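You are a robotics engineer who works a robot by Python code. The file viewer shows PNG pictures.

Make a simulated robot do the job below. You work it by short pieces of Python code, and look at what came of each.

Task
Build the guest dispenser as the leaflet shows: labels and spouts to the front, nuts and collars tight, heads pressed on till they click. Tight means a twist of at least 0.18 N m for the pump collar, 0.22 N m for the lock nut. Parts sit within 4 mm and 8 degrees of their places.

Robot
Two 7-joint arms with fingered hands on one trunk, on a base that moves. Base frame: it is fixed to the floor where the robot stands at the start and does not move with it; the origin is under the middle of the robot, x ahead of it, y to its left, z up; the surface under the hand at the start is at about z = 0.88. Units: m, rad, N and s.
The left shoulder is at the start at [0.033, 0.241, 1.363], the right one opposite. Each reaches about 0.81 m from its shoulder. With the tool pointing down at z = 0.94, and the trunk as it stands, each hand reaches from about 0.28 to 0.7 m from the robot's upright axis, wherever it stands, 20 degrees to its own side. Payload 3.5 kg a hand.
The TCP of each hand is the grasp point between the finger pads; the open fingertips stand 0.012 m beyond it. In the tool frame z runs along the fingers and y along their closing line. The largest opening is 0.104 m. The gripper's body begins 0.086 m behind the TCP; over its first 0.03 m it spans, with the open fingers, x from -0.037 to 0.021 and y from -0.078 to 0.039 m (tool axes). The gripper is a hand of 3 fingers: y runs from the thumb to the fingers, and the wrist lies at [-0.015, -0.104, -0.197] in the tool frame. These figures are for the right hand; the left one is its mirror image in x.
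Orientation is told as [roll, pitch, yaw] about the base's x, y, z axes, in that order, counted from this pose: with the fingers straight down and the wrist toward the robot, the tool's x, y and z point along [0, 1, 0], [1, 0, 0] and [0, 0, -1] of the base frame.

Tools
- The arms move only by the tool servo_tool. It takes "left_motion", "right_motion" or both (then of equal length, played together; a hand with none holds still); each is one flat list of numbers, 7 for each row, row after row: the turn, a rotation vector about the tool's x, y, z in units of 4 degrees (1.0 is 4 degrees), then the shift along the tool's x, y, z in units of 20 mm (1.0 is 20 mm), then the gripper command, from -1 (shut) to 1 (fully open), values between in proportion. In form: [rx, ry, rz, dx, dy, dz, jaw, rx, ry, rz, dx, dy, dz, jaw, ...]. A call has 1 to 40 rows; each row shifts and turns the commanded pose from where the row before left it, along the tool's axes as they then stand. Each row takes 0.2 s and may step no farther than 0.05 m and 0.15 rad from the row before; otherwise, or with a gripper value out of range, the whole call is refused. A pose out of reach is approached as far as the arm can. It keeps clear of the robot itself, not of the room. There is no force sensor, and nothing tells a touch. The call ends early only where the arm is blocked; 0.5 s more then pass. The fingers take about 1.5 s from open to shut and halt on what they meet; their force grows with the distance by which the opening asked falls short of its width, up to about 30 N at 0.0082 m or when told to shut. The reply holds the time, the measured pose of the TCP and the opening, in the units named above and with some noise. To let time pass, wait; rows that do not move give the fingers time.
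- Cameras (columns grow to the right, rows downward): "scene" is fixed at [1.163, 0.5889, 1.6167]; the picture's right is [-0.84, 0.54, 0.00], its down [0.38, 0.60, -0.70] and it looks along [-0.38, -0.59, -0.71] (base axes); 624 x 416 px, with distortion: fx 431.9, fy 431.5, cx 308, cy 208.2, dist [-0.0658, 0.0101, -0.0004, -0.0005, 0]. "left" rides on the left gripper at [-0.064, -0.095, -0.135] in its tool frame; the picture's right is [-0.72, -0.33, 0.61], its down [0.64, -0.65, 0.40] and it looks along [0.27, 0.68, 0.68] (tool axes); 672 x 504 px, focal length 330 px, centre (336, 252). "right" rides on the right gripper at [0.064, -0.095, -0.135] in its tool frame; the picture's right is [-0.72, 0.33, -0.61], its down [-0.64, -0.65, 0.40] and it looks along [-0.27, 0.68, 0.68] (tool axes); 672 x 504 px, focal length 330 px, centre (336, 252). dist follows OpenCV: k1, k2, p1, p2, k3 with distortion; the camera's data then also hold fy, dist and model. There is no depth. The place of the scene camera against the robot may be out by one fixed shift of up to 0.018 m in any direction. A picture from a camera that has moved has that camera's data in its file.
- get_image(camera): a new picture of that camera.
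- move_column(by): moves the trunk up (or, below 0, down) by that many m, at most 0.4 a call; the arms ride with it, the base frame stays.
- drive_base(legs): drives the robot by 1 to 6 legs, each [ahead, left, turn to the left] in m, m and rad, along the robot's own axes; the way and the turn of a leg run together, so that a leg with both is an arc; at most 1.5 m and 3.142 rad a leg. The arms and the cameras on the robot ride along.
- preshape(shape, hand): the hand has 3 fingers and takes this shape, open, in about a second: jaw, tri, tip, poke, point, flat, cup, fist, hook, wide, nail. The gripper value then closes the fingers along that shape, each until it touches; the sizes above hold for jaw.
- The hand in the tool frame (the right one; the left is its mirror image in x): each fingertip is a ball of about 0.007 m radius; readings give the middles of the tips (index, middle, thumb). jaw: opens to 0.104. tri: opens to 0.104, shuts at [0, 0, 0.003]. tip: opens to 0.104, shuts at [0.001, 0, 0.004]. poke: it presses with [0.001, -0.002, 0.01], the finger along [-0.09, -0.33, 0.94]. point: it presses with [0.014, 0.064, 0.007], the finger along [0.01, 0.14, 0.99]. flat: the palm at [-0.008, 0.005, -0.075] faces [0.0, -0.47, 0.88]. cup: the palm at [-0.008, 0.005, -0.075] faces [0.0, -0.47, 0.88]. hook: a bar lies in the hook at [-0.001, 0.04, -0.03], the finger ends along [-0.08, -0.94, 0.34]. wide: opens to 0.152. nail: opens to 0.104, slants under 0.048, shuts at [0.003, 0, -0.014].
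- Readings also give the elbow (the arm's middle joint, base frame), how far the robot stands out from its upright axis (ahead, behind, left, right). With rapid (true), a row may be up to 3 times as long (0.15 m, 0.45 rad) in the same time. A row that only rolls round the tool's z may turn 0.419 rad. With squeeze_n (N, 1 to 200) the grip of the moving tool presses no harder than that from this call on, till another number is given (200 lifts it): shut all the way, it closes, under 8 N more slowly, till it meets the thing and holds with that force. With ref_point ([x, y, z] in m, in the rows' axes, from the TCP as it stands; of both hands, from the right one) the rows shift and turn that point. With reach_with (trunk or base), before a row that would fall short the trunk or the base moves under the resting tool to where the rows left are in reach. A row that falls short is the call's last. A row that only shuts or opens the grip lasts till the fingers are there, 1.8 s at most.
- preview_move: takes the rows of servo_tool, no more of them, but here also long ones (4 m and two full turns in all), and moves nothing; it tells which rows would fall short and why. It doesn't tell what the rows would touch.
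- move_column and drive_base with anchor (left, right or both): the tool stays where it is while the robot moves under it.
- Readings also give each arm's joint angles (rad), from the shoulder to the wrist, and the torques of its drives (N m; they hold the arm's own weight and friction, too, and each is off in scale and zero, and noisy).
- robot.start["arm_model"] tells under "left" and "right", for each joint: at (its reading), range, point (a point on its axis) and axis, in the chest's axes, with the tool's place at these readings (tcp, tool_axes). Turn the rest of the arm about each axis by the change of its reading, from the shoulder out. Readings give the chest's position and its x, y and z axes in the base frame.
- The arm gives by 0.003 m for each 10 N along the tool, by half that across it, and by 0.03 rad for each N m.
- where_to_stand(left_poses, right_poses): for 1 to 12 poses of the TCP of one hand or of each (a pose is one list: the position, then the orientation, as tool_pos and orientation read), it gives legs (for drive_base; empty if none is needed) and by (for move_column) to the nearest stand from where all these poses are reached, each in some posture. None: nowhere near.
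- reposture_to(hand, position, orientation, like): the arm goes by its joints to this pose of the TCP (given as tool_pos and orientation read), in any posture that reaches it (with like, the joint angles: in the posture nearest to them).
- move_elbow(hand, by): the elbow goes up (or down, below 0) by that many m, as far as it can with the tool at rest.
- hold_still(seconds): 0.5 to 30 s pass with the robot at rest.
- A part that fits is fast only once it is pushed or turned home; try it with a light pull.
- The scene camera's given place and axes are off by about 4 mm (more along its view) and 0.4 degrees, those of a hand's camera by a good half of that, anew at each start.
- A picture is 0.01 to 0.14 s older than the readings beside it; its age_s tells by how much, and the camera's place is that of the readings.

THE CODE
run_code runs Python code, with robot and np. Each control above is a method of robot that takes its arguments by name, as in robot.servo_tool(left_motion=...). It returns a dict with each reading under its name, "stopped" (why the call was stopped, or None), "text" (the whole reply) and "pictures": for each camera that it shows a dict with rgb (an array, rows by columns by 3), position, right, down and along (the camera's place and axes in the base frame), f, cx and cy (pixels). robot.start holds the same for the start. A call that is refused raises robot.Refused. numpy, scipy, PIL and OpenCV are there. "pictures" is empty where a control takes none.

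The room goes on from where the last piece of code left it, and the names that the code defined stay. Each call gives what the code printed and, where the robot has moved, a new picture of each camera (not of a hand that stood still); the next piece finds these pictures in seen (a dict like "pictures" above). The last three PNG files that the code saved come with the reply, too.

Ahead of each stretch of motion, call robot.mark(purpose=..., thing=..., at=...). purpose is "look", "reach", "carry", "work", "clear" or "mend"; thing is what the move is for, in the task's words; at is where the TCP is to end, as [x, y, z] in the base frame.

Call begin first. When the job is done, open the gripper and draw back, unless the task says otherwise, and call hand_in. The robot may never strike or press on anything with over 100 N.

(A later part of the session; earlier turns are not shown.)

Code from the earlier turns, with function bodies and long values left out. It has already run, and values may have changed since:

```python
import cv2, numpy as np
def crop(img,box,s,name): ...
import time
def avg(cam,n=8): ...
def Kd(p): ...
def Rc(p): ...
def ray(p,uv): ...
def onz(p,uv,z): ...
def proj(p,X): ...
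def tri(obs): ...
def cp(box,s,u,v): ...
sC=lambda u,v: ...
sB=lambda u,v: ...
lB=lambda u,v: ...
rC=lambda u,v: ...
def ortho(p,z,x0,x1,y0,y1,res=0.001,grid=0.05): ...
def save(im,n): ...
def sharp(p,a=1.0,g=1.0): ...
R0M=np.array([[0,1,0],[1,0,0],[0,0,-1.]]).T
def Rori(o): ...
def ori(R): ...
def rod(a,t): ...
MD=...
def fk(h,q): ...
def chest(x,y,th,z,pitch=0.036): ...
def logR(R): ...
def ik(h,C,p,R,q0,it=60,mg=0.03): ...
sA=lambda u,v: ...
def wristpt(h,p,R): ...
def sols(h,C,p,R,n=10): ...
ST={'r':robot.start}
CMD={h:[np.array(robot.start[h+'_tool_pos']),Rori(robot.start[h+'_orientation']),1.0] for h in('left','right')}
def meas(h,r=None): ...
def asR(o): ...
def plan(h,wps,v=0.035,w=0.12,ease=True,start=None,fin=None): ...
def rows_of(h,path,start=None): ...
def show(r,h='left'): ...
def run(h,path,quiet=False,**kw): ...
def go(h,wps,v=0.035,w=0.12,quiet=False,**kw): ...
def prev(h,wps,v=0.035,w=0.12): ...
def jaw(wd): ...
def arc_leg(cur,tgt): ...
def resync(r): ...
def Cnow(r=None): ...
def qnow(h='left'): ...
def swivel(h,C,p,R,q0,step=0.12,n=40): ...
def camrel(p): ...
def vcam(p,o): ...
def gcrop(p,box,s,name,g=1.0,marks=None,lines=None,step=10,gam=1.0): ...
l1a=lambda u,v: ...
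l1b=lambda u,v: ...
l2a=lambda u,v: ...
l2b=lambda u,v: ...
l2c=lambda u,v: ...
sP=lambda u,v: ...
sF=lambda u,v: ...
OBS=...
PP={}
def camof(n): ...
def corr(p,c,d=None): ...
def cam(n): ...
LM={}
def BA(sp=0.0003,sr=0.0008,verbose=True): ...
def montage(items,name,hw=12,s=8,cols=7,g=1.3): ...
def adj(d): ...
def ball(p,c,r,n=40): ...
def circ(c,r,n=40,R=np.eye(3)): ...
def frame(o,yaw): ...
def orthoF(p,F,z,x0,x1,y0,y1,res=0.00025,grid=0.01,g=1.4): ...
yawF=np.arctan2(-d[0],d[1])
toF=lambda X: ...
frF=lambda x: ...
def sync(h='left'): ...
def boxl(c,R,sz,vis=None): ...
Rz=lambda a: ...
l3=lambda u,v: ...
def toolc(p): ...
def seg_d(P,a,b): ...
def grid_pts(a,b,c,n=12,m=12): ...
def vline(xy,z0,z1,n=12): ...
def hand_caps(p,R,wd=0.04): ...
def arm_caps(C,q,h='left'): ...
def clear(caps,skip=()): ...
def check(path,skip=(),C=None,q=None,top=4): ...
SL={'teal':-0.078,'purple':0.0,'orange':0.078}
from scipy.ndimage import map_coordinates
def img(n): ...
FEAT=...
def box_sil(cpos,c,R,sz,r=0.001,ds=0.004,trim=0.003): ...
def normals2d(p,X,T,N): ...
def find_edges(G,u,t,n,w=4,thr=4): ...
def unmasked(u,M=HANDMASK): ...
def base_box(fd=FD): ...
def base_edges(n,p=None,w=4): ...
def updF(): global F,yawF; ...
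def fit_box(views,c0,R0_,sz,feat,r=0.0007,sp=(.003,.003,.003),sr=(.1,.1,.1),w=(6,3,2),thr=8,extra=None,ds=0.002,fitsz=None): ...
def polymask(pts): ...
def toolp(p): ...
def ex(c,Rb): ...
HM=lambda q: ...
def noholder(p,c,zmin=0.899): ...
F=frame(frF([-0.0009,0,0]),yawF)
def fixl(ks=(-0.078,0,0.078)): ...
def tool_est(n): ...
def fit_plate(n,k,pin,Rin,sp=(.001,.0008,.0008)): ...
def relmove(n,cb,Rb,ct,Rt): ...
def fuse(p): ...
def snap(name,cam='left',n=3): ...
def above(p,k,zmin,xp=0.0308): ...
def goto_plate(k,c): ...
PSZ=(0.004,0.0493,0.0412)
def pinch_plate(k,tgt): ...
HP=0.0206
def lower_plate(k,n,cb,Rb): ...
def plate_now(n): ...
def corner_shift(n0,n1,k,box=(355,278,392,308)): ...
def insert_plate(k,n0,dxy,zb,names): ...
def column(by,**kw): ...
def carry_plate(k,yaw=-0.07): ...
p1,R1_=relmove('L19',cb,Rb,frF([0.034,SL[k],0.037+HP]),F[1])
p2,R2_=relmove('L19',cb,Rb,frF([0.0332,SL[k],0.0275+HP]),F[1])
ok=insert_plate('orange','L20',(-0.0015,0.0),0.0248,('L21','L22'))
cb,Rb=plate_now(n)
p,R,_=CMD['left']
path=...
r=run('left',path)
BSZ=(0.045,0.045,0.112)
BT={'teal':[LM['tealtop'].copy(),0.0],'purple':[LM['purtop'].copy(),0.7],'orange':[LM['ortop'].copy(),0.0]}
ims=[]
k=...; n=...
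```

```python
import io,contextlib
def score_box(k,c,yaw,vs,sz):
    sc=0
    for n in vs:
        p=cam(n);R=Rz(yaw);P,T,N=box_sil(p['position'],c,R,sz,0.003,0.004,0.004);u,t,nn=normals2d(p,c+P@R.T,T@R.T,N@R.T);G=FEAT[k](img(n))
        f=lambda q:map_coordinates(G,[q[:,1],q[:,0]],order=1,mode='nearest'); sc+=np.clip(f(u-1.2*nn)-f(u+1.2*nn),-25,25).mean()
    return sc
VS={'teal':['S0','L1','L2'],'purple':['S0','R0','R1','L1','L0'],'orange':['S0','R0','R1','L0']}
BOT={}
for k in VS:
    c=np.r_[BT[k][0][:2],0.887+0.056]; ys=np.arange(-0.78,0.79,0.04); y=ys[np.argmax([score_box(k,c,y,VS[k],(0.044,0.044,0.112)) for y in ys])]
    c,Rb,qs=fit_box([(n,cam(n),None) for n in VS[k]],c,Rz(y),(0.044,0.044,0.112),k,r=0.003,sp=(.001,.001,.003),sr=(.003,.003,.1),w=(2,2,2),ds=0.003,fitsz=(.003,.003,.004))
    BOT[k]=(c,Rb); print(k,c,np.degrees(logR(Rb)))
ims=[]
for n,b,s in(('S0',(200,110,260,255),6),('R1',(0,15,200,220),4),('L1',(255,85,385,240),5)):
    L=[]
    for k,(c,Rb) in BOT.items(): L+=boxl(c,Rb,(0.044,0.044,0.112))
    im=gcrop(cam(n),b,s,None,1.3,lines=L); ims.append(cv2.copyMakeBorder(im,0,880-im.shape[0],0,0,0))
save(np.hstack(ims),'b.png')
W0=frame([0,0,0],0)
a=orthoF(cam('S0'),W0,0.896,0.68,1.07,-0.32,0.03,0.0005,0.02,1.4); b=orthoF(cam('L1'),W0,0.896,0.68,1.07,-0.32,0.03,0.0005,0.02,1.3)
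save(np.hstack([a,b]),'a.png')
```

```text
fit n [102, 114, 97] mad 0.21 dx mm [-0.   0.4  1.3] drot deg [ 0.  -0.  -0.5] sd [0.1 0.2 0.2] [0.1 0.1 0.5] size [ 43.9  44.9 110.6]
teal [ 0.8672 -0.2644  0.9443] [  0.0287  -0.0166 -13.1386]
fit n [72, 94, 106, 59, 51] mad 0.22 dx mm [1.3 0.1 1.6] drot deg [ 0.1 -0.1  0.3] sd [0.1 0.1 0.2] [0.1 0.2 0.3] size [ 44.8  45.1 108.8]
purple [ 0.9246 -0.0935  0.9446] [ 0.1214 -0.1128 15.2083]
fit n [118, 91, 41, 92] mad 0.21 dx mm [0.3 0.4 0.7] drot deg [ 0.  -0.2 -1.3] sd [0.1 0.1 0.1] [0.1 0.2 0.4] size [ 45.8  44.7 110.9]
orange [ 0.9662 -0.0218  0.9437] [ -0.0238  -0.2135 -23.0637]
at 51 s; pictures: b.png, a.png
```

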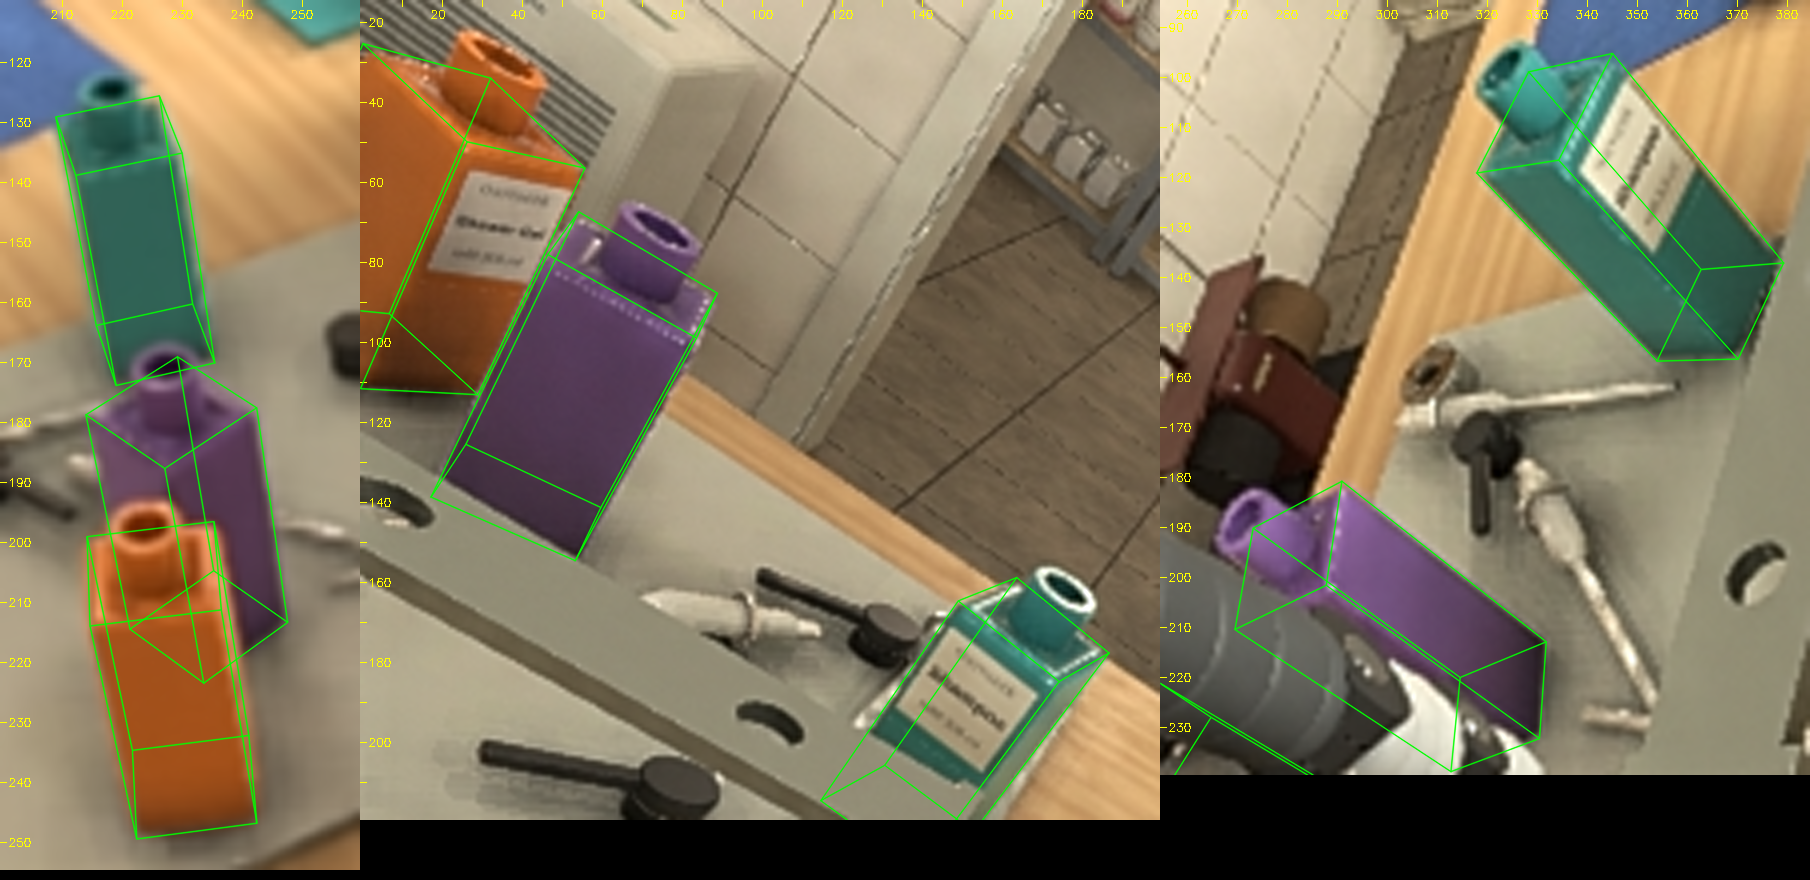

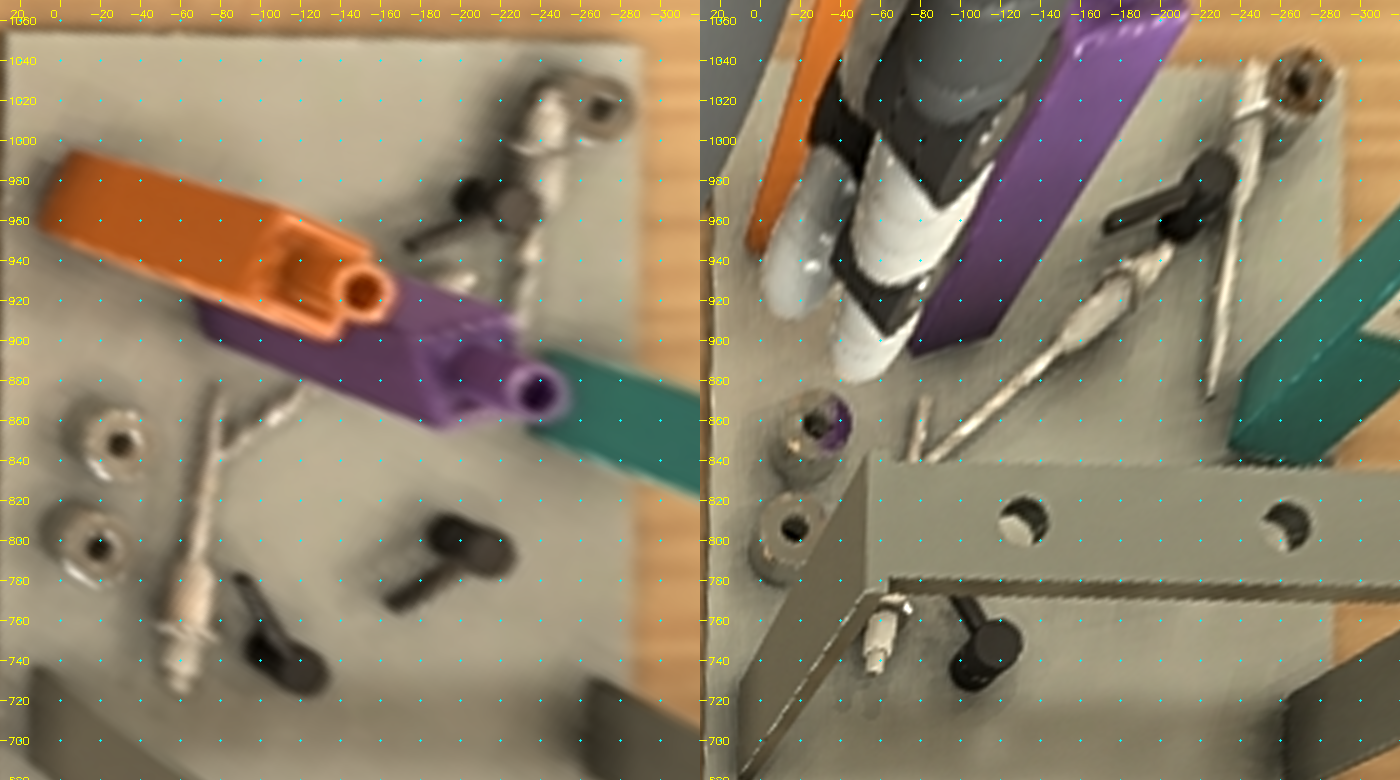

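```python
for h in MD: MD[h]['rg'][3,1]=2.40
def chest(x,y,th,z):
    dz=z-1.3634; R=Rz(th); return np.array([x,y,0])+R@np.array([0.0152-0.105*dz,0,z]),R@rod([0,1,0],max(0,0.036-0.283*dz))
print('cabinet',onz(cam('S0'),[470,147],0.0),onz(cam('S0'),[600,235],0.0))
def Rg(yaw,pitch=0,roll=0): return Rz(yaw)@rod([0,1,0],pitch)@rod([1,0,0],roll)@R0M
def best(C,p,R,skip=(),seeds=None,wd=0.05):
    out=None
    for q0 in seeds or [np.array([0.1,0.7,0,1.5,0.2,-1.0,0.5]),np.array([0.3,1.1,-0.6,1.2,0.8,-0.8,-1.0]),np.array([-0.3,0.5,-0.3,2.1,-0.4,-1.3,1.8])]:
        q,ok=ik('left',C,p,R,q0,40)
        if not ok: continue
        mg=np.minimum(q-MD['left']['rg'][:,0],MD['left']['rg'][:,1]-q); mg[3]=min(q[3]-0.3,2.55-q[3]); cl=clear(arm_caps(C,q),skip)[0]
        s=min(mg.min(),cl[0]*8)
        if out is None or s>out[0]: out=(round(s,2),np.round(q,2),cl)
    return out
LAB={'teal':np.radians(166.9),'purple':np.radians(-74.8),'orange':np.radians(-113.1)}
t0=time.time()
for k,yaw,roll in(('teal',-13.1,0),('purple',-74.8,0),('purple',-74.8,-20),('orange',-113.1,-20),('orange',-113.1,-30),('orange',-23.1,0)):
    R=Rg(np.radians(yaw),0,np.radians(roll)); p=np.r_[BOT[k][0][:2],0.985]; print(k,yaw,roll,'wrist',wristpt('left',p,R))
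    for th in(-1.0,-1.3):
        for z in(1.36,1.43):
            s=''
            for y in(0.2,0.1,0.0,-0.1,-0.2):
                b=best(chest(0.165,y,th,z),p,R); s+=' y%.1f:%s'%(y,b[0] if b else '--')
            print('   ',th,z,s)
print(time.time()-t0)
```

```text
cabinet [-0.8542 -0.6545  0.    ] [-0.8596  0.2274  0.    ]
teal -13.1 0 wrist [ 0.7693 -0.2262  1.182 ]
    -1.0 1.36  y0.2:-- y0.1:-- y0.0:0.44 y-0.1:0.43 y-0.2:0.59
    -1.0 1.43  y0.2:-- y0.1:-- y0.0:0.38 y-0.1:0.65 y-0.2:0.65
    -1.3 1.36  y0.2:-- y0.1:0.59 y0.0:0.65 y-0.1:0.65 y-0.2:0.34
    -1.3 1.43  y0.2:-- y0.1:0.31 y0.0:0.65 y-0.1:0.65 y-0.2:0.55
purple -74.8 0 wrist [0.9118 0.0108 1.182 ]
    -1.0 1.36  y0.2:-- y0.1:-- y0.0:0.45 y-0.1:0.53 y-0.2:0.39
    -1.0 1.43  y0.2:-- y0.1:-- y0.0:-- y-0.1:-- y-0.2:--
    -1.3 1.36  y0.2:0.15 y0.1:0.57 y0.0:0.56 y-0.1:0.36 y-0.2:0.32
    -1.3 1.43  y0.2:-- y0.1:0.15 y0.0:0.39 y-0.1:0.33 y-0.2:--
purple -74.8 -20 wrist [0.976  0.0282 1.165 ]
    -1.0 1.36  y0.2:-- y0.1:-- y0.0:-- y-0.1:-- y-0.2:--
    -1.0 1.43  y0.2:-- y0.1:-- y0.0:-- y-0.1:-- y-0.2:--
    -1.3 1.36  y0.2:-- y0.1:-- y0.0:-- y-0.1:-- y-0.2:--
    -1.3 1.43  y0.2:-- y0.1:-- y0.0:-- y-0.1:-- y-0.2:--
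orange -113.1 -20 wrist [1.0819 0.0419 1.165 ]
    -1.0 1.36  y0.2:-- y0.1:-- y0.0:-- y-0.1:-- y-0.2:--
    -1.0 1.43  y0.2:-- y0.1:-- y0.0:-- y-0.1:-- y-0.2:--
    -1.3 1.36  y0.2:-- y0.1:-- y0.0:-- y-0.1:-- y-0.2:--
    -1.3 1.43  y0.2:-- y0.1:-- y0.0:-- y-0.1:-- y-0.2:--
orange -113.1 -30 wrist [1.1095 0.0302 1.1481]
    -1.0 1.36  y0.2:-- y0.1:-- y0.0:-- y-0.1:-- y-0.2:--
    -1.0 1.43  y0.2:-- y0.1:-- y0.0:-- y-0.1:-- y-0.2:--
    -1.3 1.36  y0.2:-- y0.1:-- y0.0:-- y-0.1:-- y-0.2:--
    -1.3 1.43  y0.2:-- y0.1:-- y0.0:-- y-0.1:-- y-0.2:--
orange -23.1 0 wrist [0.8764 0.0328 1.182 ]
    -1.0 1.36  y0.2:-- y0.1:0.61 y0.0:0.65 y-0.1:0.65 y-0.2:0.65
    -1.0 1.43  y0.2:-- y0.1:0.15 y0.0:0.5 y-0.1:0.55 y-0.2:0.38
    -1.3 1.36  y0.2:0.65 y0.1:0.65 y0.0:0.65 y-0.1:0.65 y-0.2:0.65
    -1.3 1.43  y0.2:0.32 y0.1:0.65 y0.0:0.65 y-0.1:0.37 y-0.2:0.36
8.050459861755371
at 51 s; pictures: none, as the robot has not moved
```

```python
t0=time.time()
BN={'teal':'bT','purple':'bP','orange':'bO'}
for th,z in((-1.3,1.40),):
  for k,opts in(('teal',[(20,0),(-13,0)]),('purple',[(-50,0),(-70,12)]),('orange',[(-55,0),(-80,15),(-100,25)])):
    rot=yawF-LAB[k]
    for yaw,roll in opts:
        R=Rg(np.radians(yaw),0,np.radians(roll)); p=np.r_[BOT[k][0][:2],1.014]; R2=Rz(rot)@R; p2=frF([0,SL[k],0.126]); p3=p2+[0,0,0.055]
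        s='';s2=''
        for y in(0.3,0.2,0.1,0.0,-0.1):
            b=best(chest(0.165,y,th,z),p,R); s+=' %.1f:%s'%(y,b[0] if b else '--')
        for y in(0.1,0.2,0.3,0.4,0.5):
            b=best(chest(0.165,y,th,z),p2,R2);b2=best(chest(0.165,y,th,z),p3,R2); s2+=' %.1f:%s'%(y,min(b[0],b2[0]) if b and b2 else '--')
        print(th,z,k,yaw,roll,'pick',s,'| place yaw %.0f'%(yaw+np.degrees(rot)),s2)
print(time.time()-t0)
```

```text
-1.3 1.4 teal 20 0 pick  0.3:-- 0.2:-- 0.1:-- 0.0:0.42 -0.1:0.41 | place yaw -151  0.1:-- 0.2:-- 0.3:0.23 0.4:0.5 0.5:0.86
-1.3 1.4 teal -13 0 pick  0.3:-- 0.2:-- 0.1:0.62 0.0:0.77 -0.1:0.84 | place yaw -184  0.1:-- 0.2:-- 0.3:0.39 0.4:0.46 0.5:0.46
-1.3 1.4 purple -50 0 pick  0.3:-- 0.2:0.53 0.1:0.84 0.0:0.53 -0.1:0.79 | place yaw 21  0.1:-- 0.2:-- 0.3:-- 0.4:-- 0.5:--
-1.3 1.4 purple -70 12 pick  0.3:-- 0.2:0.56 0.1:0.86 0.0:0.35 -0.1:0.76 | place yaw 1  0.1:-- 0.2:-- 0.3:-- 0.4:0.04 0.5:0.04
-1.3 1.4 orange -55 0 pick  0.3:-- 0.2:0.32 0.1:0.57 0.0:0.57 -0.1:0.41 | place yaw 54  0.1:-- 0.2:-- 0.3:-- 0.4:-- 0.5:0.03
-1.3 1.4 orange -80 15 pick  0.3:-- 0.2:0.4 0.1:0.63 0.0:0.46 -0.1:0.4 | place yaw 29  0.1:-- 0.2:-- 0.3:-- 0.4:-- 0.5:--
-1.3 1.4 orange -100 25 pick  0.3:-- 0.2:0.38 0.1:0.57 0.0:0.56 -0.1:0.31 | place yaw 9  0.1:-- 0.2:-- 0.3:-- 0.4:-- 0.5:--
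7.238807678222656
at 51 s; pictures: none, as the robot has not moved
```

```python
t0=time.time()
for yb,z in((0.14,1.42),(0.14,1.47)):
  for k,opts in(('teal',[(20,0),(-13,0),(50,0)]),('purple',[(-50,0),(-70,10)]),('orange',[(-55,0),(-80,15),(-100,25)])):
    rot=yawF-LAB[k]
    for yaw,roll in opts:
        R=Rg(np.radians(yaw),0,np.radians(roll)); p=np.r_[BOT[k][0][:2],1.014]; R2=Rz(rot)@R; p2=frF([0,SL[k],0.126]); p3=p2+[0,0,0.055]
        s='';s2=''
        for th in(-1.1,-1.3,-1.5):
            b=best(chest(0.165,yb,th,z),p,R); s+=' %.1f:%s'%(th,b[0] if b else '--')
        for th in(-0.9,-0.6,-0.3,0.0):
            b=best(chest(0.165,yb,th,z),p2,R2);b2=best(chest(0.165,yb,th,z),p3,R2); s2+=' %.1f:%s'%(th,min(b[0],b2[0]) if b and b2 else '--')
        print(yb,z,k,yaw,roll,'pick',s,'| place yaw %.0f'%(yaw+np.degrees(rot)),s2)
print(time.time()-t0)
```

```text
0.14 1.42 teal 20 0 pick  -1.1:-- -1.3:-- -1.5:-- | place yaw -151  -0.9:0.25 -0.6:0.49 -0.3:0.35 0.0:0.28
0.14 1.42 teal -13 0 pick  -1.1:-- -1.3:0.05 -1.5:0.6 | place yaw -184  -0.9:0.36 -0.6:0.18 -0.3:0.06 0.0:0.07
0.14 1.42 teal 50 0 pick  -1.1:-- -1.3:-- -1.5:-- | place yaw -121  -0.9:-- -0.6:0.31 -0.3:0.58 0.0:0.5
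0.14 1.42 purple -50 0 pick  -1.1:0.36 -1.3:0.67 -1.5:0.7 | place yaw 21  -0.9:-- -0.6:-- -0.3:-- 0.0:0.13
0.14 1.42 purple -70 10 pick  -1.1:0.35 -1.3:0.66 -1.5:0.59 | place yaw 1  -0.9:-- -0.6:-- -0.3:-- 0.0:0.15
0.14 1.42 orange -55 0 pick  -1.1:-- -1.3:0.41 -1.5:0.52 | place yaw 54  -0.9:-- -0.6:-- -0.3:0.08 0.0:0.09
0.14 1.42 orange -80 15 pick  -1.1:0.1 -1.3:0.47 -1.5:0.52 | place yaw 29  -0.9:-- -0.6:-- -0.3:0.06 0.0:0.07
0.14 1.42 orange -100 25 pick  -1.1:0.01 -1.3:0.43 -1.5:0.52 | place yaw 9  -0.9:-- -0.6:-- -0.3:0.07 0.0:0.09
0.14 1.47 teal 20 0 pick  -1.1:-- -1.3:-- -1.5:-- | place yaw -151  -0.9:0.38 -0.6:0.59 -0.3:0.43 0.0:0.36
0.14 1.47 teal -13 0 pick  -1.1:-- -1.3:-- -1.5:0.29 | place yaw -184  -0.9:0.49 -0.6:0.26 -0.3:0.1 0.0:0.07
0.14 1.47 teal 50 0 pick  -1.1:-- -1.3:-- -1.5:-- | place yaw -121  -0.9:0.25 -0.6:0.44 -0.3:0.7 0.0:0.6
0.14 1.47 purple -50 0 pick  -1.1:-- -1.3:0.41 -1.5:0.6 | place yaw 21  -0.9:-- -0.6:-- -0.3:0.27 0.0:0.33
0.14 1.47 purple -70 10 pick  -1.1:-- -1.3:0.4 -1.5:0.59 | place yaw 1  -0.9:-- -0.6:-- -0.3:0.28 0.0:0.35
0.14 1.47 orange -55 0 pick  -1.1:-- -1.3:-- -1.5:0.19 | place yaw 54  -0.9:-- -0.6:-- -0.3:0.08 0.0:0.13
0.14 1.47 orange -80 15 pick  -1.1:-- -1.3:0.03 -1.5:0.29 | place yaw 29  -0.9:-- -0.6:-- -0.3:0.07 0.0:0.11
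0.14 1.47 orange -100 25 pick  -1.1:-- -1.3:-- -1.5:0.17 | place yaw 9  -0.9:-- -0.6:-- -0.3:0.09 0.0:0.19
9.19097113609314
at 51 s; pictures: none, as the robot has not moved
```

```python
z=1.433
for k,(yaw,roll) in(('orange',(-85,15)),('purple',(-72,8))):
    rot=yawF-LAB[k]; R=Rg(np.radians(yaw),0,np.radians(roll)); p=np.r_[BOT[k][0][:2],1.014]; R2=Rz(rot)@R; p2=frF([0,SL[k],0.126]); p3=p2+[0,0,0.055]
    print(k,'pick',[(st,(lambda b:b[0] if b else None)(best(chest(*st,z),p,R))) for st in((0.165,0.14,-1.3),(0.165,0.08,-1.3),(0.165,0.14,-1.45))])
    for x in(0.1,0.03,-0.04):
        for th in(-1.2,-0.8,-0.4):
            s=''
            for y in(0.05,0.15,0.25,0.35):
                b=best(chest(x,y,th,z),p2,R2);b2=best(chest(x,y,th,z),p3,R2); s+=' %.2f:%s'%(y,min(b[0],b2[0]) if b and b2 else '--')
            print('  x',x,'th',th,s)
```

```text
orange pick [((0.165, 0.14, -1.3), np.float64(0.29)), ((0.165, 0.08, -1.3), np.float64(0.41)), ((0.165, 0.14, -1.45), np.float64(0.41))]
  x 0.1 th -1.2  0.05:-- 0.15:-- 0.25:-- 0.35:0.05
  x 0.1 th -0.8  0.05:-- 0.15:-- 0.25:0.08 0.35:0.05
  x 0.1 th -0.4  0.05:0.09 0.15:0.04 0.25:0.06 0.35:0.07
  x 0.03 th -1.2  0.05:-- 0.15:-- 0.25:-- 0.35:0.05
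  x 0.03 th -0.8  0.05:-- 0.15:0.03 0.25:0.05 0.35:0.09
  x 0.03 th -0.4  0.05:0.15 0.15:0.03 0.25:0.08 0.35:0.09
  x -0.04 th -1.2  0.05:0.12 0.15:0.22 0.25:0.03 0.35:0.03
  x -0.04 th -0.8  0.05:0.37 0.15:0.08 0.25:0.04 0.35:0.05
  x -0.04 th -0.4  0.05:0.25 0.15:0.16 0.25:0.14 0.35:0.2
purple pick [((0.165, 0.14, -1.3), np.float64(0.54)), ((0.165, 0.08, -1.3), np.float64(0.69)), ((0.165, 0.14, -1.45), np.float64(0.66))]
  x 0.1 th -1.2  0.05:-- 0.15:-- 0.25:-- 0.35:0.05
  x 0.1 th -0.8  0.05:-- 0.15:-- 0.25:0.04 0.35:0.07
  x 0.1 th -0.4  0.05:-- 0.15:0.18 0.25:0.13 0.35:0.18
  x 0.03 th -1.2  0.05:-- 0.15:-- 0.25:-- 0.35:0.03
  x 0.03 th -0.8  0.05:-- 0.15:-- 0.25:0.11 0.35:0.1
  x 0.03 th -0.4  0.05:0.32 0.15:0.27 0.25:0.24 0.35:0.28
  x -0.04 th -1.2  0.05:0.04 0.15:-- 0.25:0.24 0.35:0.12
  x -0.04 th -0.8  0.05:0.29 0.15:0.35 0.25:0.22 0.35:0.22
  x -0.04 th -0.4  0.05:0.53 0.15:0.38 0.25:0.37 0.35:0.36
at 51 s; pictures: none, as the robot has not moved
```

```python
def best(C,p,R,skip=(),seeds=None,wd=0.05):
    out=None
    for q0 in seeds or [np.array([0.1,0.7,0,1.5,0.2,-1.0,0.5]),np.array([0.3,1.1,-0.6,1.2,0.8,-0.8,-1.0]),np.array([-0.3,0.5,-0.3,2.1,-0.4,-1.3,1.8]),np.array([-0.7,0.3,-0.2,1.9,-0.6,-1.0,1.8])]:
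        q,ok=ik('left',C,p,R,q0,40)
        if not ok: continue
        mg=np.minimum(q-MD['left']['rg'][:,0],MD['left']['rg'][:,1]-q); mg[3]=min(q[3]-0.3,2.55-q[3]); cl=clear(arm_caps(C,q),skip)[0]
        s=float(min(mg.min(),cl[0]*8))
        if out is None or s>out[0]: out=(round(s,2),np.round(q,2),cl)
    return out
for st in((0.165,0.14,-1.3),(0.165,0.2,-1.3),(0.165,0.14,-1.0)):
  for z in(1.55,1.64):
    C=chest(*st,z); print(st,z)
    for k,(yaw,roll) in(('orange',(-85,15)),('orange',(-55,0)),('purple',(-72,8)),('teal',(0,0))):
        rot=yawF-LAB[k]; R2=Rz(rot)@Rg(np.radians(yaw),0,np.radians(roll)); p2=frF([0,SL[k],0.126])
        print('   ',k,yaw,best(C,p2,R2),(lambda b:b[0] if b else None)(best(C,p2+[0,0,0.055],R2)))
```

```text
(0.165, 0.14, -1.3) 1.55
    orange -85 (0.13, array([-1.02, -0.07,  0.19,  2.08, -0.55, -1.33,  1.66]), (0.135, 'wrist', 'postL')) 0.03
    orange -55 (0.27, array([-0.38,  1.09, -1.18,  2.09,  0.26, -1.54, -2.73]), (0.134, 'wrist', 'postL')) 0.24
    purple -72 (0.19, array([-0.96,  0.49, -0.33,  2.1 , -0.59, -1.43,  2.02]), (0.146, 'wrist', 'leaflet')) 0.09
    teal 0 (0.72, array([-0.34,  1.29, -0.82,  1.83, -1.29,  0.52,  1.24]), (0.1, 'wrist', 'leaflet')) 0.52
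(0.165, 0.14, -1.3) 1.64
    orange -85 (0.35, array([-0.8 ,  0.33, -0.2 ,  1.66, -0.38, -1.37,  2.17]), (0.135, 'wrist', 'postL')) 0.23
    orange -55 (0.34, array([-0.8 , -0.06,  0.21,  1.67, -0.49, -1.23,  2.28]), (0.134, 'wrist', 'postL')) 0.24
    purple -72 (0.41, array([-0.75,  0.39, -0.38,  1.69, -0.62, -1.24,  2.09]), (0.146, 'wrist', 'leaflet')) 0.29
    teal 0 (0.8, array([-0.26,  0.94, -0.75,  1.4 ,  1.81, -0.71, -2.11]), (0.1, 'wrist', 'leaflet')) 0.88
(0.165, 0.2, -1.3) 1.55
    orange -85 (0.3, array([-0.86,  0.34, -0.16,  2.08, -0.36, -1.7 ,  2.02]), (0.135, 'wrist', 'postL')) 0.21
    orange -55 (0.29, array([-0.85, -0.11,  0.18,  2.09, -0.51, -1.55,  2.12]), (0.134, 'wrist', 'postL')) 0.24
    purple -72 (0.38, array([-0.77,  0.45, -0.37,  2.09, -0.54, -1.55,  1.9 ]), (0.146, 'wrist', 'leaflet')) 0.24
    teal 0 (0.78, array([-0.21,  1.16, -0.74,  1.77,  1.7 , -0.71, -1.73]), (0.1, 'wrist', 'leaflet')) 0.57
(0.165, 0.2, -1.3) 1.64
    orange -85 (0.49, array([-0.66,  0.28, -0.22,  1.66, -0.38, -1.48,  2.09]), (0.135, 'wrist', 'postL')) 0.38
    orange -55 (0.47, array([-0.68,  0.11, -0.01,  1.67, -0.39, -1.45,  2.45]), (0.134, 'wrist', 'postL')) 0.36
    purple -72 (0.55, array([-0.6 ,  0.36, -0.41,  1.67, -0.57, -1.33,  1.99]), (0.146, 'wrist', 'leaflet')) 0.46
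    teal 0 (0.8, array([-0.09,  0.87, -0.78,  1.33,  1.72, -0.8 , -1.99]), (0.1, 'wrist', 'leaflet')) 0.94
(0.165, 0.14, -1.0) 1.55
    orange -85 (0.37, array([-0.78,  0.34, -0.14,  2.06, -0.46, -1.59,  1.73]), (0.135, 'wrist', 'postL')) 0.27
    orange -55 (0.37, array([-0.78,  0.03,  0.1 ,  2.07, -0.52, -1.52,  1.97]), (0.134, 'wrist', 'postL')) 0.26
    purple -72 (0.47, array([-0.68,  0.56, -0.45,  2.08, -0.54, -1.45,  1.74]), (0.146, 'wrist', 'leaflet')) 0.25
    teal 0 (0.8, array([-0.02,  0.99, -0.73,  1.7 ,  1.52, -1.07, -1.79]), (0.1, 'wrist', 'leaflet')) 0.65
(0.165, 0.14, -1.0) 1.64
    orange -85 (0.58, array([-0.57,  0.38, -0.32,  1.64, -0.42, -1.42,  1.93]), (0.135, 'wrist', 'postL')) 0.45
    orange -55 (0.55, array([-0.61,  0.21, -0.11,  1.65, -0.43, -1.4 ,  2.29]), (0.134, 'wrist', 'postL')) 0.45
    purple -72 (0.63, array([-0.52,  0.43, -0.49,  1.66, -0.59, -1.23,  1.83]), (0.146, 'wrist', 'leaflet')) 0.54
    teal 0 (0.8, array([ 0.16,  0.78, -0.96,  1.24,  1.62, -0.98, -2.06]), (0.1, 'wrist', 'leaflet')) 0.96
at 51 s; pictures: none, as the robot has not moved
```

```python
def base_now(): return np.array(ST['r']['robot x, y, heading'])
def zc(): return ST['r']['chest position'][2]
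def check_drive(tgt,pose=None,q=None,anchor=True,z=None,b0=None,z1=None,skip=(),n=8):
    b0=base_now() if b0 is None else np.array(b0); z=z or zc(); z1=z1 or z; q=qnow() if q is None else q; p,R=(pose or CMD['left'])[:2]; leg=np.array(arc_leg(b0,tgt)); worst=[]
    C0=chest(*b0,z)
    for s in np.linspace(0,1,n+1)[1:]:
        l=leg*s; b=np.r_[b0[:2]+(Rz(b0[2]+l[2]/2)@np.r_[l[:2],0])[:2]*np.sinc(l[2]/2/np.pi),b0[2]+l[2]]; C=chest(*b,z+(z1-z)*s)
        if anchor: pp,RR=p,R
        else: D=Rz(b[2]-b0[2]); pp=np.r_[b[:2],C[0][2]]+D@(p-np.r_[b0[:2],z]); RR=D@R
        q,ok=ik('left',C,pp,RR,q)
        worst.append(clear(hand_caps(pp,RR)+arm_caps(C,q),skip)[0]+(round(b[0],3),ok))
    print('  drive: worst',min(worst),'max x',max(w[3] for w in worst),'ik',all(w[4] for w in worst),'q',np.round(q,2),'tool',pp); return C,q,pp,RR
A=np.array([0.865,0.075,1.08]); RA=Rg(np.radians(-58),0,np.radians(9))
path=plan('left',[([0.63,0.245,1.04],Rg(-0.35),jaw(0.045)),(A,RA,jaw(0.05))],v=0.045)
q=check(path); print(robot.preview_move(left_motion=rows_of('left',path))['text'])
STB=(0.163,0.14,-1.38)
C,q,_,_=check_drive(STB,(A,RA),q)
Rp=Rg(np.radians(-75),0,np.radians(12)); pp=np.r_[BOT['orange'][0][:2],1.014]
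q=check(plan('left',[(pp+[0,0,0.035],Rp),(pp,Rp)],start=(A,RA,0)),C=C,q=q,skip=('bO',))
```

```text
clearance [((0.054, 1), ('th', 'postL')), ((0.071, 1), ('body', 'postL')), ((0.08, 1), ('palm', 'postL')), ((0.093, 1), ('wrist', 'postL'))] q end [ 0.83  0.52 -0.44  1.01  0.63 -1.02 -0.19]
every row is in reach
left fingertips at the last pose, as now bent (base frame): [[0.872, 0.051, 1.072], [0.886, 0.06, 1.075], [0.851, 0.096, 1.074]]
  drive: worst (0.112, 'mid', 'bO', np.float64(0.163), True) max x 0.17 ik True q [-0.97  0.79  0.97  1.72  1.08 -0.82 -0.14] tool [0.865 0.075 1.08 ]
  clearance [((0.026, 7), ('idx', 'bP')), ((0.042, 7), ('mid', 'bP')), ((0.077, 7), ('palm', 'bP')), ((0.078, 7), ('th', 'bP'))] q end [-0.02  1.1   0.14  0.73  1.64 -0.73 -1.09]
at 51 s; pictures: scene
```

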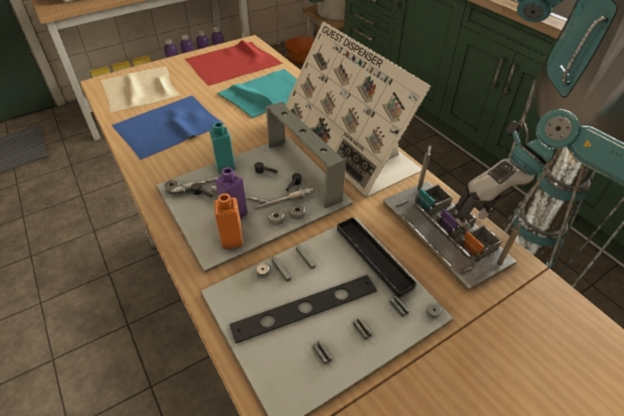

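```python
def drive(tgt,anchor=None):
    b0=base_now(); leg=arc_leg(b0,tgt); kw={'anchor':anchor} if anchor else {}
    r=robot.drive_base(legs=[leg],**kw); ST['r']=r
    for h in('left','right'):
        p,R=meas(h,r); CMD[h]=[p,R,CMD[h][2]]
    print('base',r['robot x, y, heading']); show(r)
    if r['stopped']: print(r['text'])
    return r
robot.mark(purpose='reach',thing='orange bottle',at=list(pp))
r=run('left',path)
L24=snap('L24')
r=drive(STB,'left')
L25=snap('L25'); print(clear(arm_caps(Cnow(),qnow()))[:2],r['stands out'])
```

```text
t 53.6 stop: None | left [0.8659 0.077  1.0761] [ 0.154  0.006 -1.014] w 0.0484 | err mm [ 0.9  2.  -3.9] mrad [ 3.  6. -2.]
   q [0.829, 0.508, -0.415, 0.983, 0.625, -1.023, -0.22] tau [13.79, 3.81, 3.51, 3.93, -0.01, 0.77, 0.1] el [0.6028, 0.354, 1.2675] chest [0.1644, 0.2645, 1.4344]
base [0.1637, 0.1369, -1.374]
t 58.8 stop: None | left [0.8648 0.082  1.0769] [ 0.154  0.005 -1.01 ] w 0.0484 | err mm [0. 0. 0.] mrad [0. 0. 0.]
   q [-0.876, 0.742, 0.979, 1.717, 1.052, -0.901, -0.208] tau [-1.72, 7.52, 5.7, 2.22, 0.07, 0.73, 0.08] el [0.5937, 0.3524, 1.2944] chest [0.1658, 0.1343, 1.4349]
[(0.209, 'upper', 'postL'), (0.213, 'fore', 'postL')] [0.526, 0.24, 0.714, 0.481]
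at 59 s; pictures: scene, right, left
```

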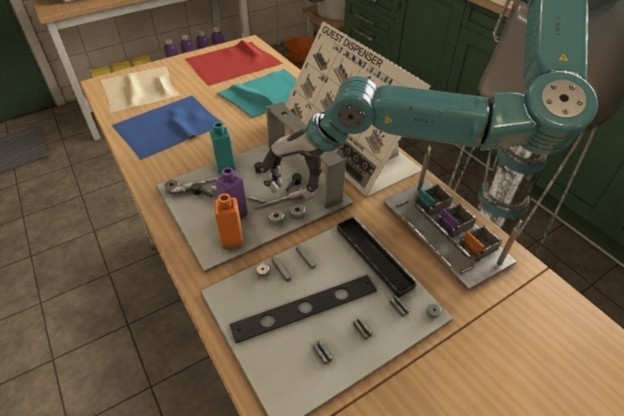

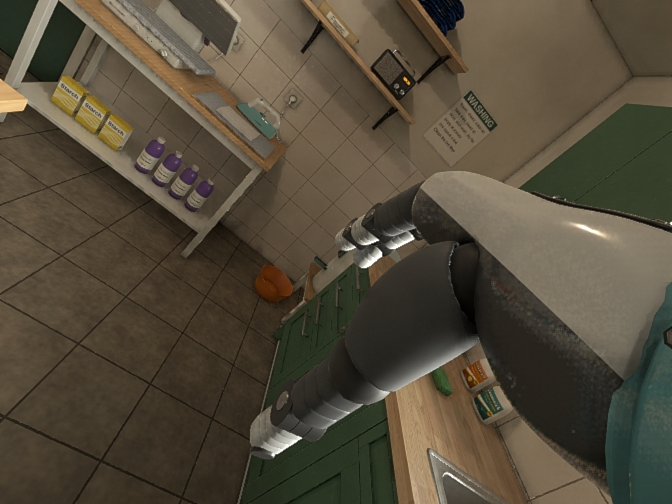

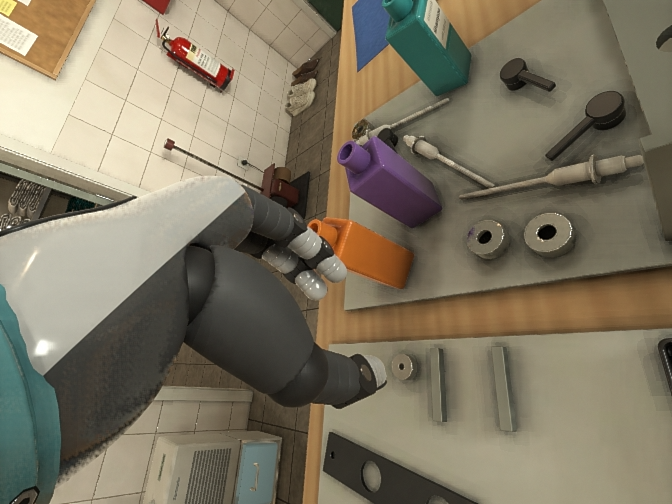

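```python
BSZ=(0.045,0.045,0.1105)
def bottle_lines(c,Rb): return boxl(c,Rb,BSZ)+[circ(c+Rb[:,2]*0.078,0.0115,R=Rb)]
gcrop(cam('L25'),(295,0,672,300),4,'a.png',1.3,lines=sum([bottle_lines(*BOT[k]) for k in BOT],[]))
def autoobs(n,keys,hw=14,name='b.png',s=8):
    it=[(k,n,np.round(proj(cam(n),LM[k]),1),None) for k in keys]; montage(it,name,hw=hw,s=s,cols=min(6,len(it))); return {k:uv for k,_,uv,_ in it}
pk=autoobs('L25',['purtop','col1','nut1','barh2'],s=10)
pk24=autoobs('L24',['purtop','col1','nut1','barh2'],name='c.png',s=10)
```

```text
at 59 s; pictures: a.png, b.png, c.png
```

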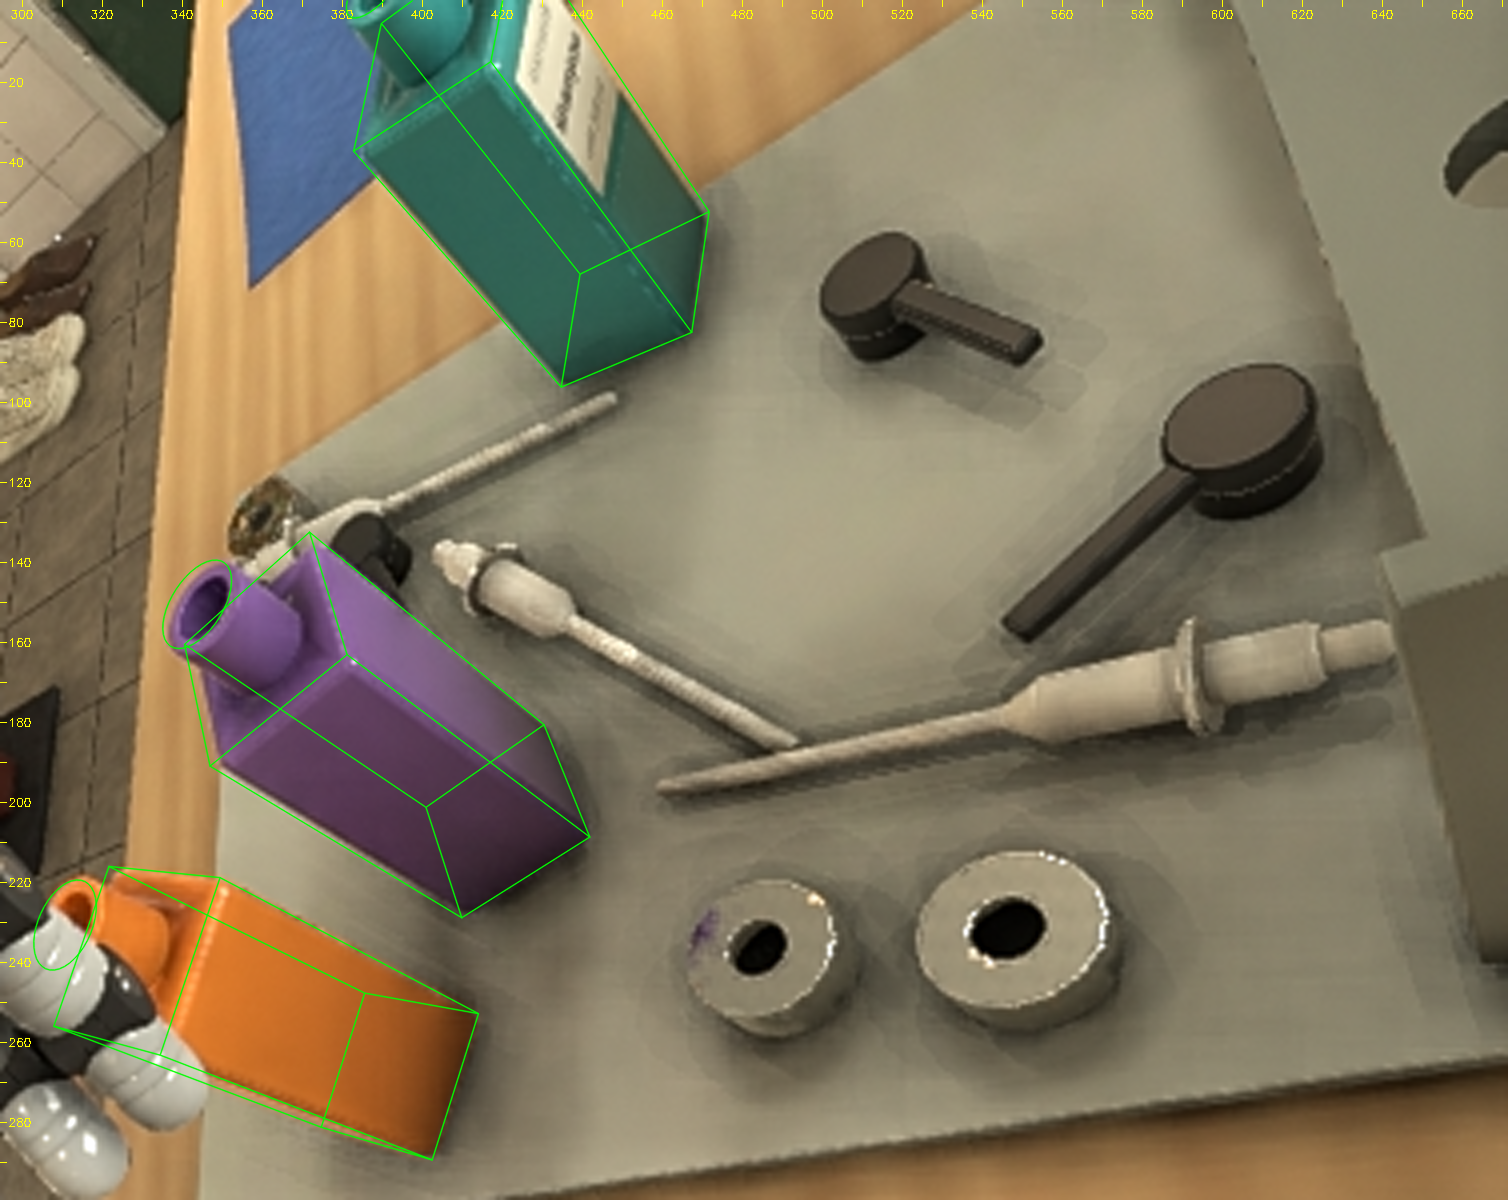

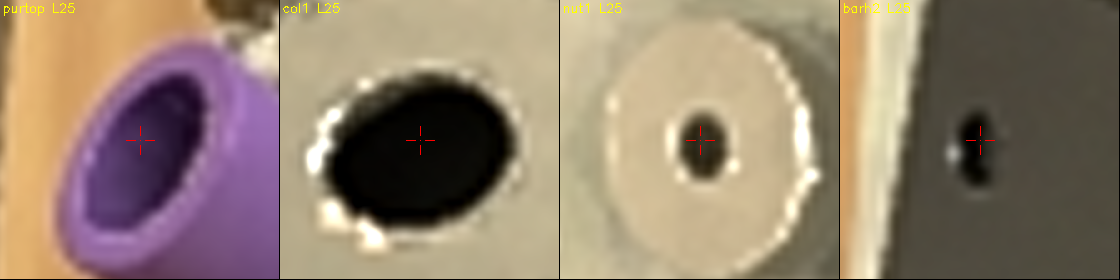

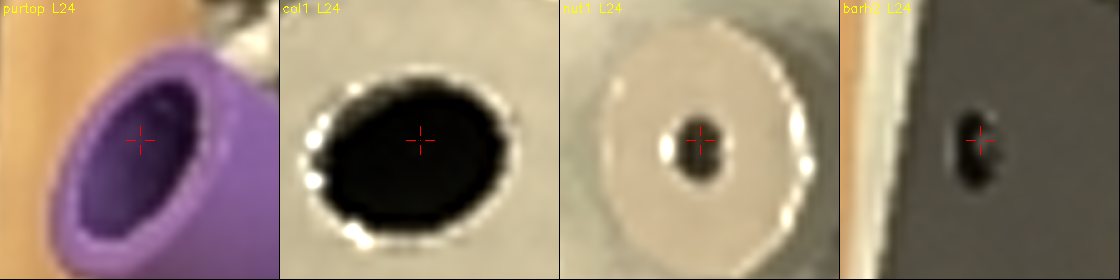

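```python
def addobs(n,pk,d):
    for k,v in d.items(): OBS.setdefault(k,{})[n]=pk[k]+np.array(v)
addobs('L25',pk,{'purtop':(.6,1.3),'col1':(-.1,1.2),'nut1':(.3,.6),'barh2':(-.2,1.0)})
addobs('L24',pk24,{'purtop':(-.2,2.0),'col1':(-1.,1.7),'nut1':(-.1,1.1),'barh2':(-.5,1.0)})
LM['studL']=frF([0,.135,.1365])
req=[('L9','FR'),('L9','studR'),('L9','FL'),('L9','nut1'),('L16','FR'),('L16','studR'),('L16','nut1'),('L16','barh2'),('L19','studL'),('L19','nut1'),('L19','FR'),('L23','studL'),('L23','nut1'),('L23','FR'),('L12','studL'),('L12','studR'),('L12','nut1'),('L12','FR'),('L17','barh1'),('L17','barh2'),('L17','nut1'),('L10','barh2'),('S0','studL'),('L6','studR')]
it=[(k,n,np.round(proj(cam(n),LM[k]),1),None) for n,k in req]; montage(it,'a.png',hw=12,s=10,cols=6); PK={(n,k):uv for k,n,uv,_ in it}
```

```text
at 59 s; pictures: a.png
```

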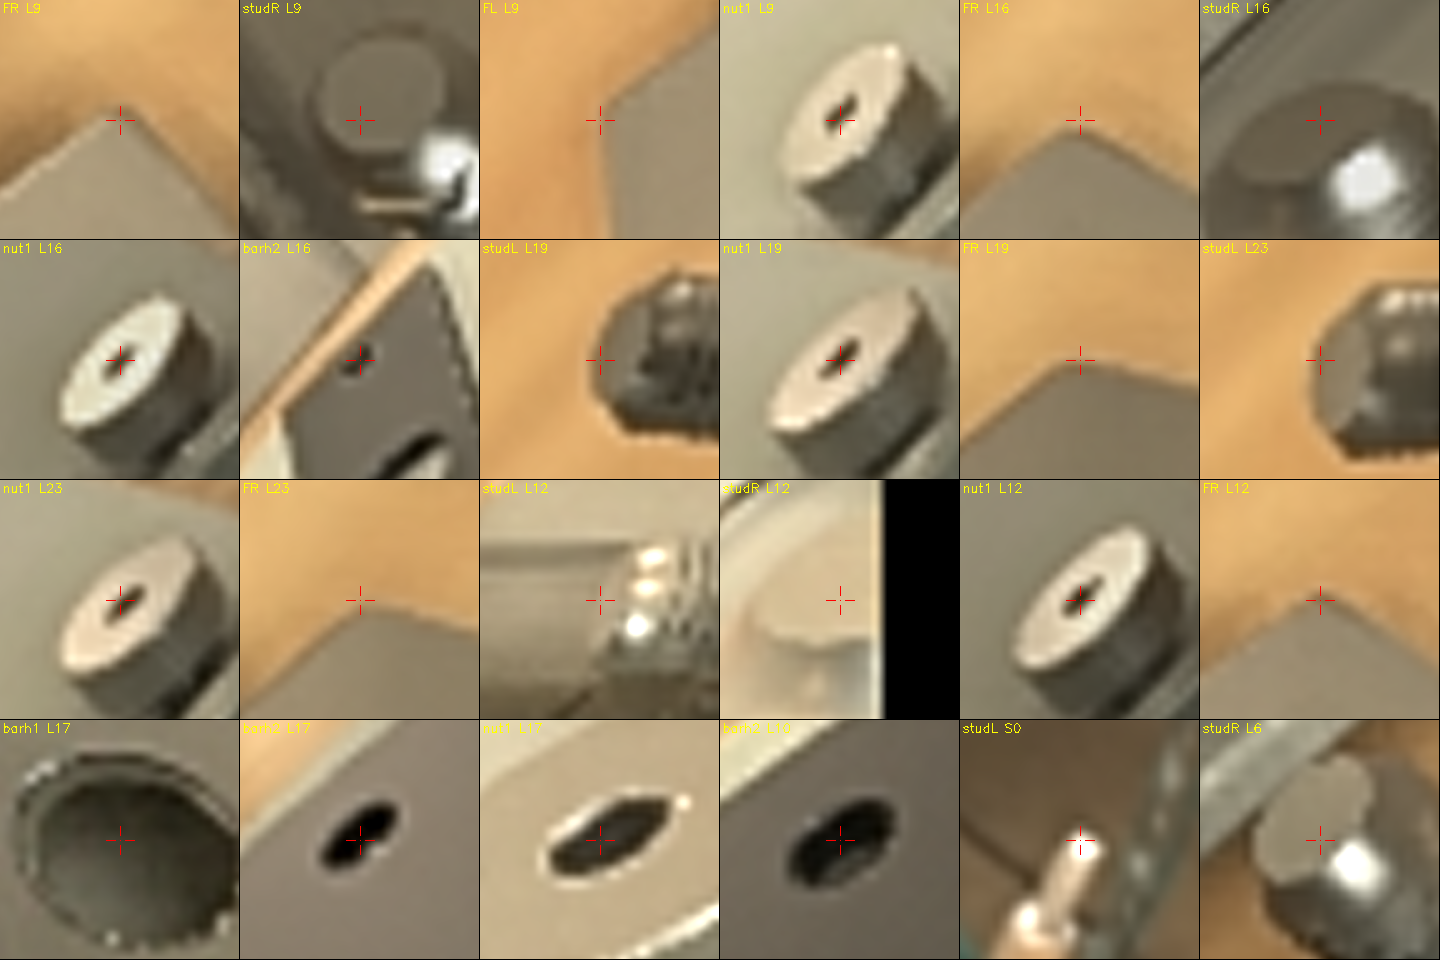

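```python
d={('L9','FR'):(.4,-1.8),('L9','studR'):(2.2,-2.6),('L9','FL'):(-.1,-1.),('L9','nut1'):(.2,-.6),('L16','FR'):(0,.4),('L16','studR'):(-.5,1.3),('L16','nut1'):(.1,.2),('L16','barh2'):(-.2,0),('L19','studL'):(2.3,-1.),('L19','nut1'):(.2,-.1),('L19','FR'):(-.6,-.1),('L23','studL'):(2.0,1.),('L23','nut1'):(.6,.4),('L23','FR'):(.2,.1),('L12','nut1'):(.2,-.3),('L12','FR'):(.2,-1.1),('L17','barh1'):(1.6,1.),('L17','barh2'):(-.1,-.4),('L17','nut1'):(.9,-.3),('L10','barh2'):(.1,.3),('S0','studL'):(.2,.3),('L6','studR'):(-.7,-2.0)}
for (n,k),v in d.items(): OBS.setdefault(k,{})[n]=PK[(n,k)]+np.array(v)
t0=time.time(); BA(0.0004,0.0008,verbose=False); print(time.time()-t0)
for k in('FR','FL','BR','studR','studL'): print(k,toF(LM[k]))
for k in('ortop','purtop','tealtop','nut1','nut2','barh1','barh2','col1'): print(k,LM[k])
print({n:np.round(PP[n][:3]*1e3,1).tolist() for n in PP})
nk=(LM['ortop'][:2]+BOT['orange'][0][:2])/2
gO=np.r_[nk,1.0105]-Rp@np.array([0.002,-0.0005,0.0035]); print(gO)
path=plan('left',[(gO+[-0.012,0.005,0.055],Rp,jaw(0.05)),(gO+[0,0,0.03],Rp,jaw(0.048))],v=0.04); check(path,skip=('bO',)); tx=robot.preview_move(left_motion=rows_of('left',path))['text']; print(tx)
if 'short' not in tx:
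    r=run('left',path); L26=snap('L26'); print(toolp(cam('L26'))[0]-CMD['left'][0])
    gcrop(cam('L26'),(290,220,520,440),5,'a.png',1.3,lines=bottle_lines(*BOT['orange']))
```

```text
left [ 2.8 -0.8 -2.7 -1.9  1.2 -2.1] sd [0.9 0.7 0.9 0.9 1.  0.9]
right [ 1.3  0.5  0.4 -6.5 -1.   2. ] sd [1.1 0.9 1.  1.5 1.5 1.4]
scene [  4.1   4.2 -10.8   4.2   3.4   6.6] sd [3.5 2.9 1.5 2.9 3.5 1.7]
cost 36.92931025395231
7.653870582580566
FR [ 0.1019 -0.1491  0.001 ]
FL [0.1014 0.1493 0.0011]
BR [-0.0382 -0.149   0.0006]
studR [ 0.0011 -0.1348  0.1367]
studL [0.0001 0.1349 0.1366]
ortop [ 0.9663 -0.0213  1.0217]
purtop [ 0.9244 -0.0932  1.0219]
tealtop [ 0.8682 -0.2643  1.0224]
nut1 [0.9508 0.0928 0.9016]
nut2 [0.7223 0.3589 0.9006]
barh1 [0.7893 0.236  0.8928]
barh2 [1.0548 0.1881 0.8925]
col1 [ 0.7994 -0.0132  0.904 ]
{'L0': [-0.1, -0.2, -0.0], 'L1': [0.2, 0.1, 0.2], 'L2': [-0.1, 0.2, -0.3], 'R0': [0.1, 0.3, 0.1], 'R1': [-0.0, -0.3, -0.1], 'L3': [-0.1, 0.1, 0.1], 'L4': [0.1, 0.1, -0.4], 'L5': [-0.1, -0.3, 0.3], 'L10': [0.0, -0.1, -0.0], 'L12': [0.0, 0.2, 0.1], 'L16': [0.0, -0.4, -0.2], 'L17': [0.0, 0.0, 0.3], 'L19': [0.1, 0.1, -0.4], 'L23': [-0.0, -0.2, 0.1], 'L24': [0.2, -0.3, -0.2], 'L25': [-0.2, -0.0, 0.1], 'L6': [0.4, 0.1, -0.0], 'L9': [-0.4, 0.4, 0.3]}
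[ 0.9638 -0.0227  1.0135]
  clearance [((0.048, 6), ('idx', 'bP')), ((0.061, 6), ('mid', 'bP')), ((0.089, 6), ('th', 'bP')), ((0.102, 6), ('palm', 'bP'))] q end [-0.15  1.12  0.29  0.88  1.53 -0.77 -0.94]
every row is in reach
left fingertips at the last pose, as now bent (base frame): [[0.967, -0.056, 1.038], [0.983, -0.051, 1.042], [0.956, 0.008, 1.04]]
t 60.5 stop: None | left [ 0.9628 -0.0234  1.0444] [ 0.212 -0.002 -1.307] w 0.0477 | err mm [-1.  -0.7  0.9] mrad [-1. -3.  2.]
   q [-0.131, 1.101, 0.319, 0.88, 1.484, -0.792, -0.941] tau [4.23, 13.47, 4.17, 1.66, 0.23, 0.7, 0.03] el [0.6773, 0.204, 1.2998] chest [0.1653, 0.1341, 1.4349]
[-0.0002 -0.0008  0.0012]
at 61 s; pictures: scene, left, a.png
```

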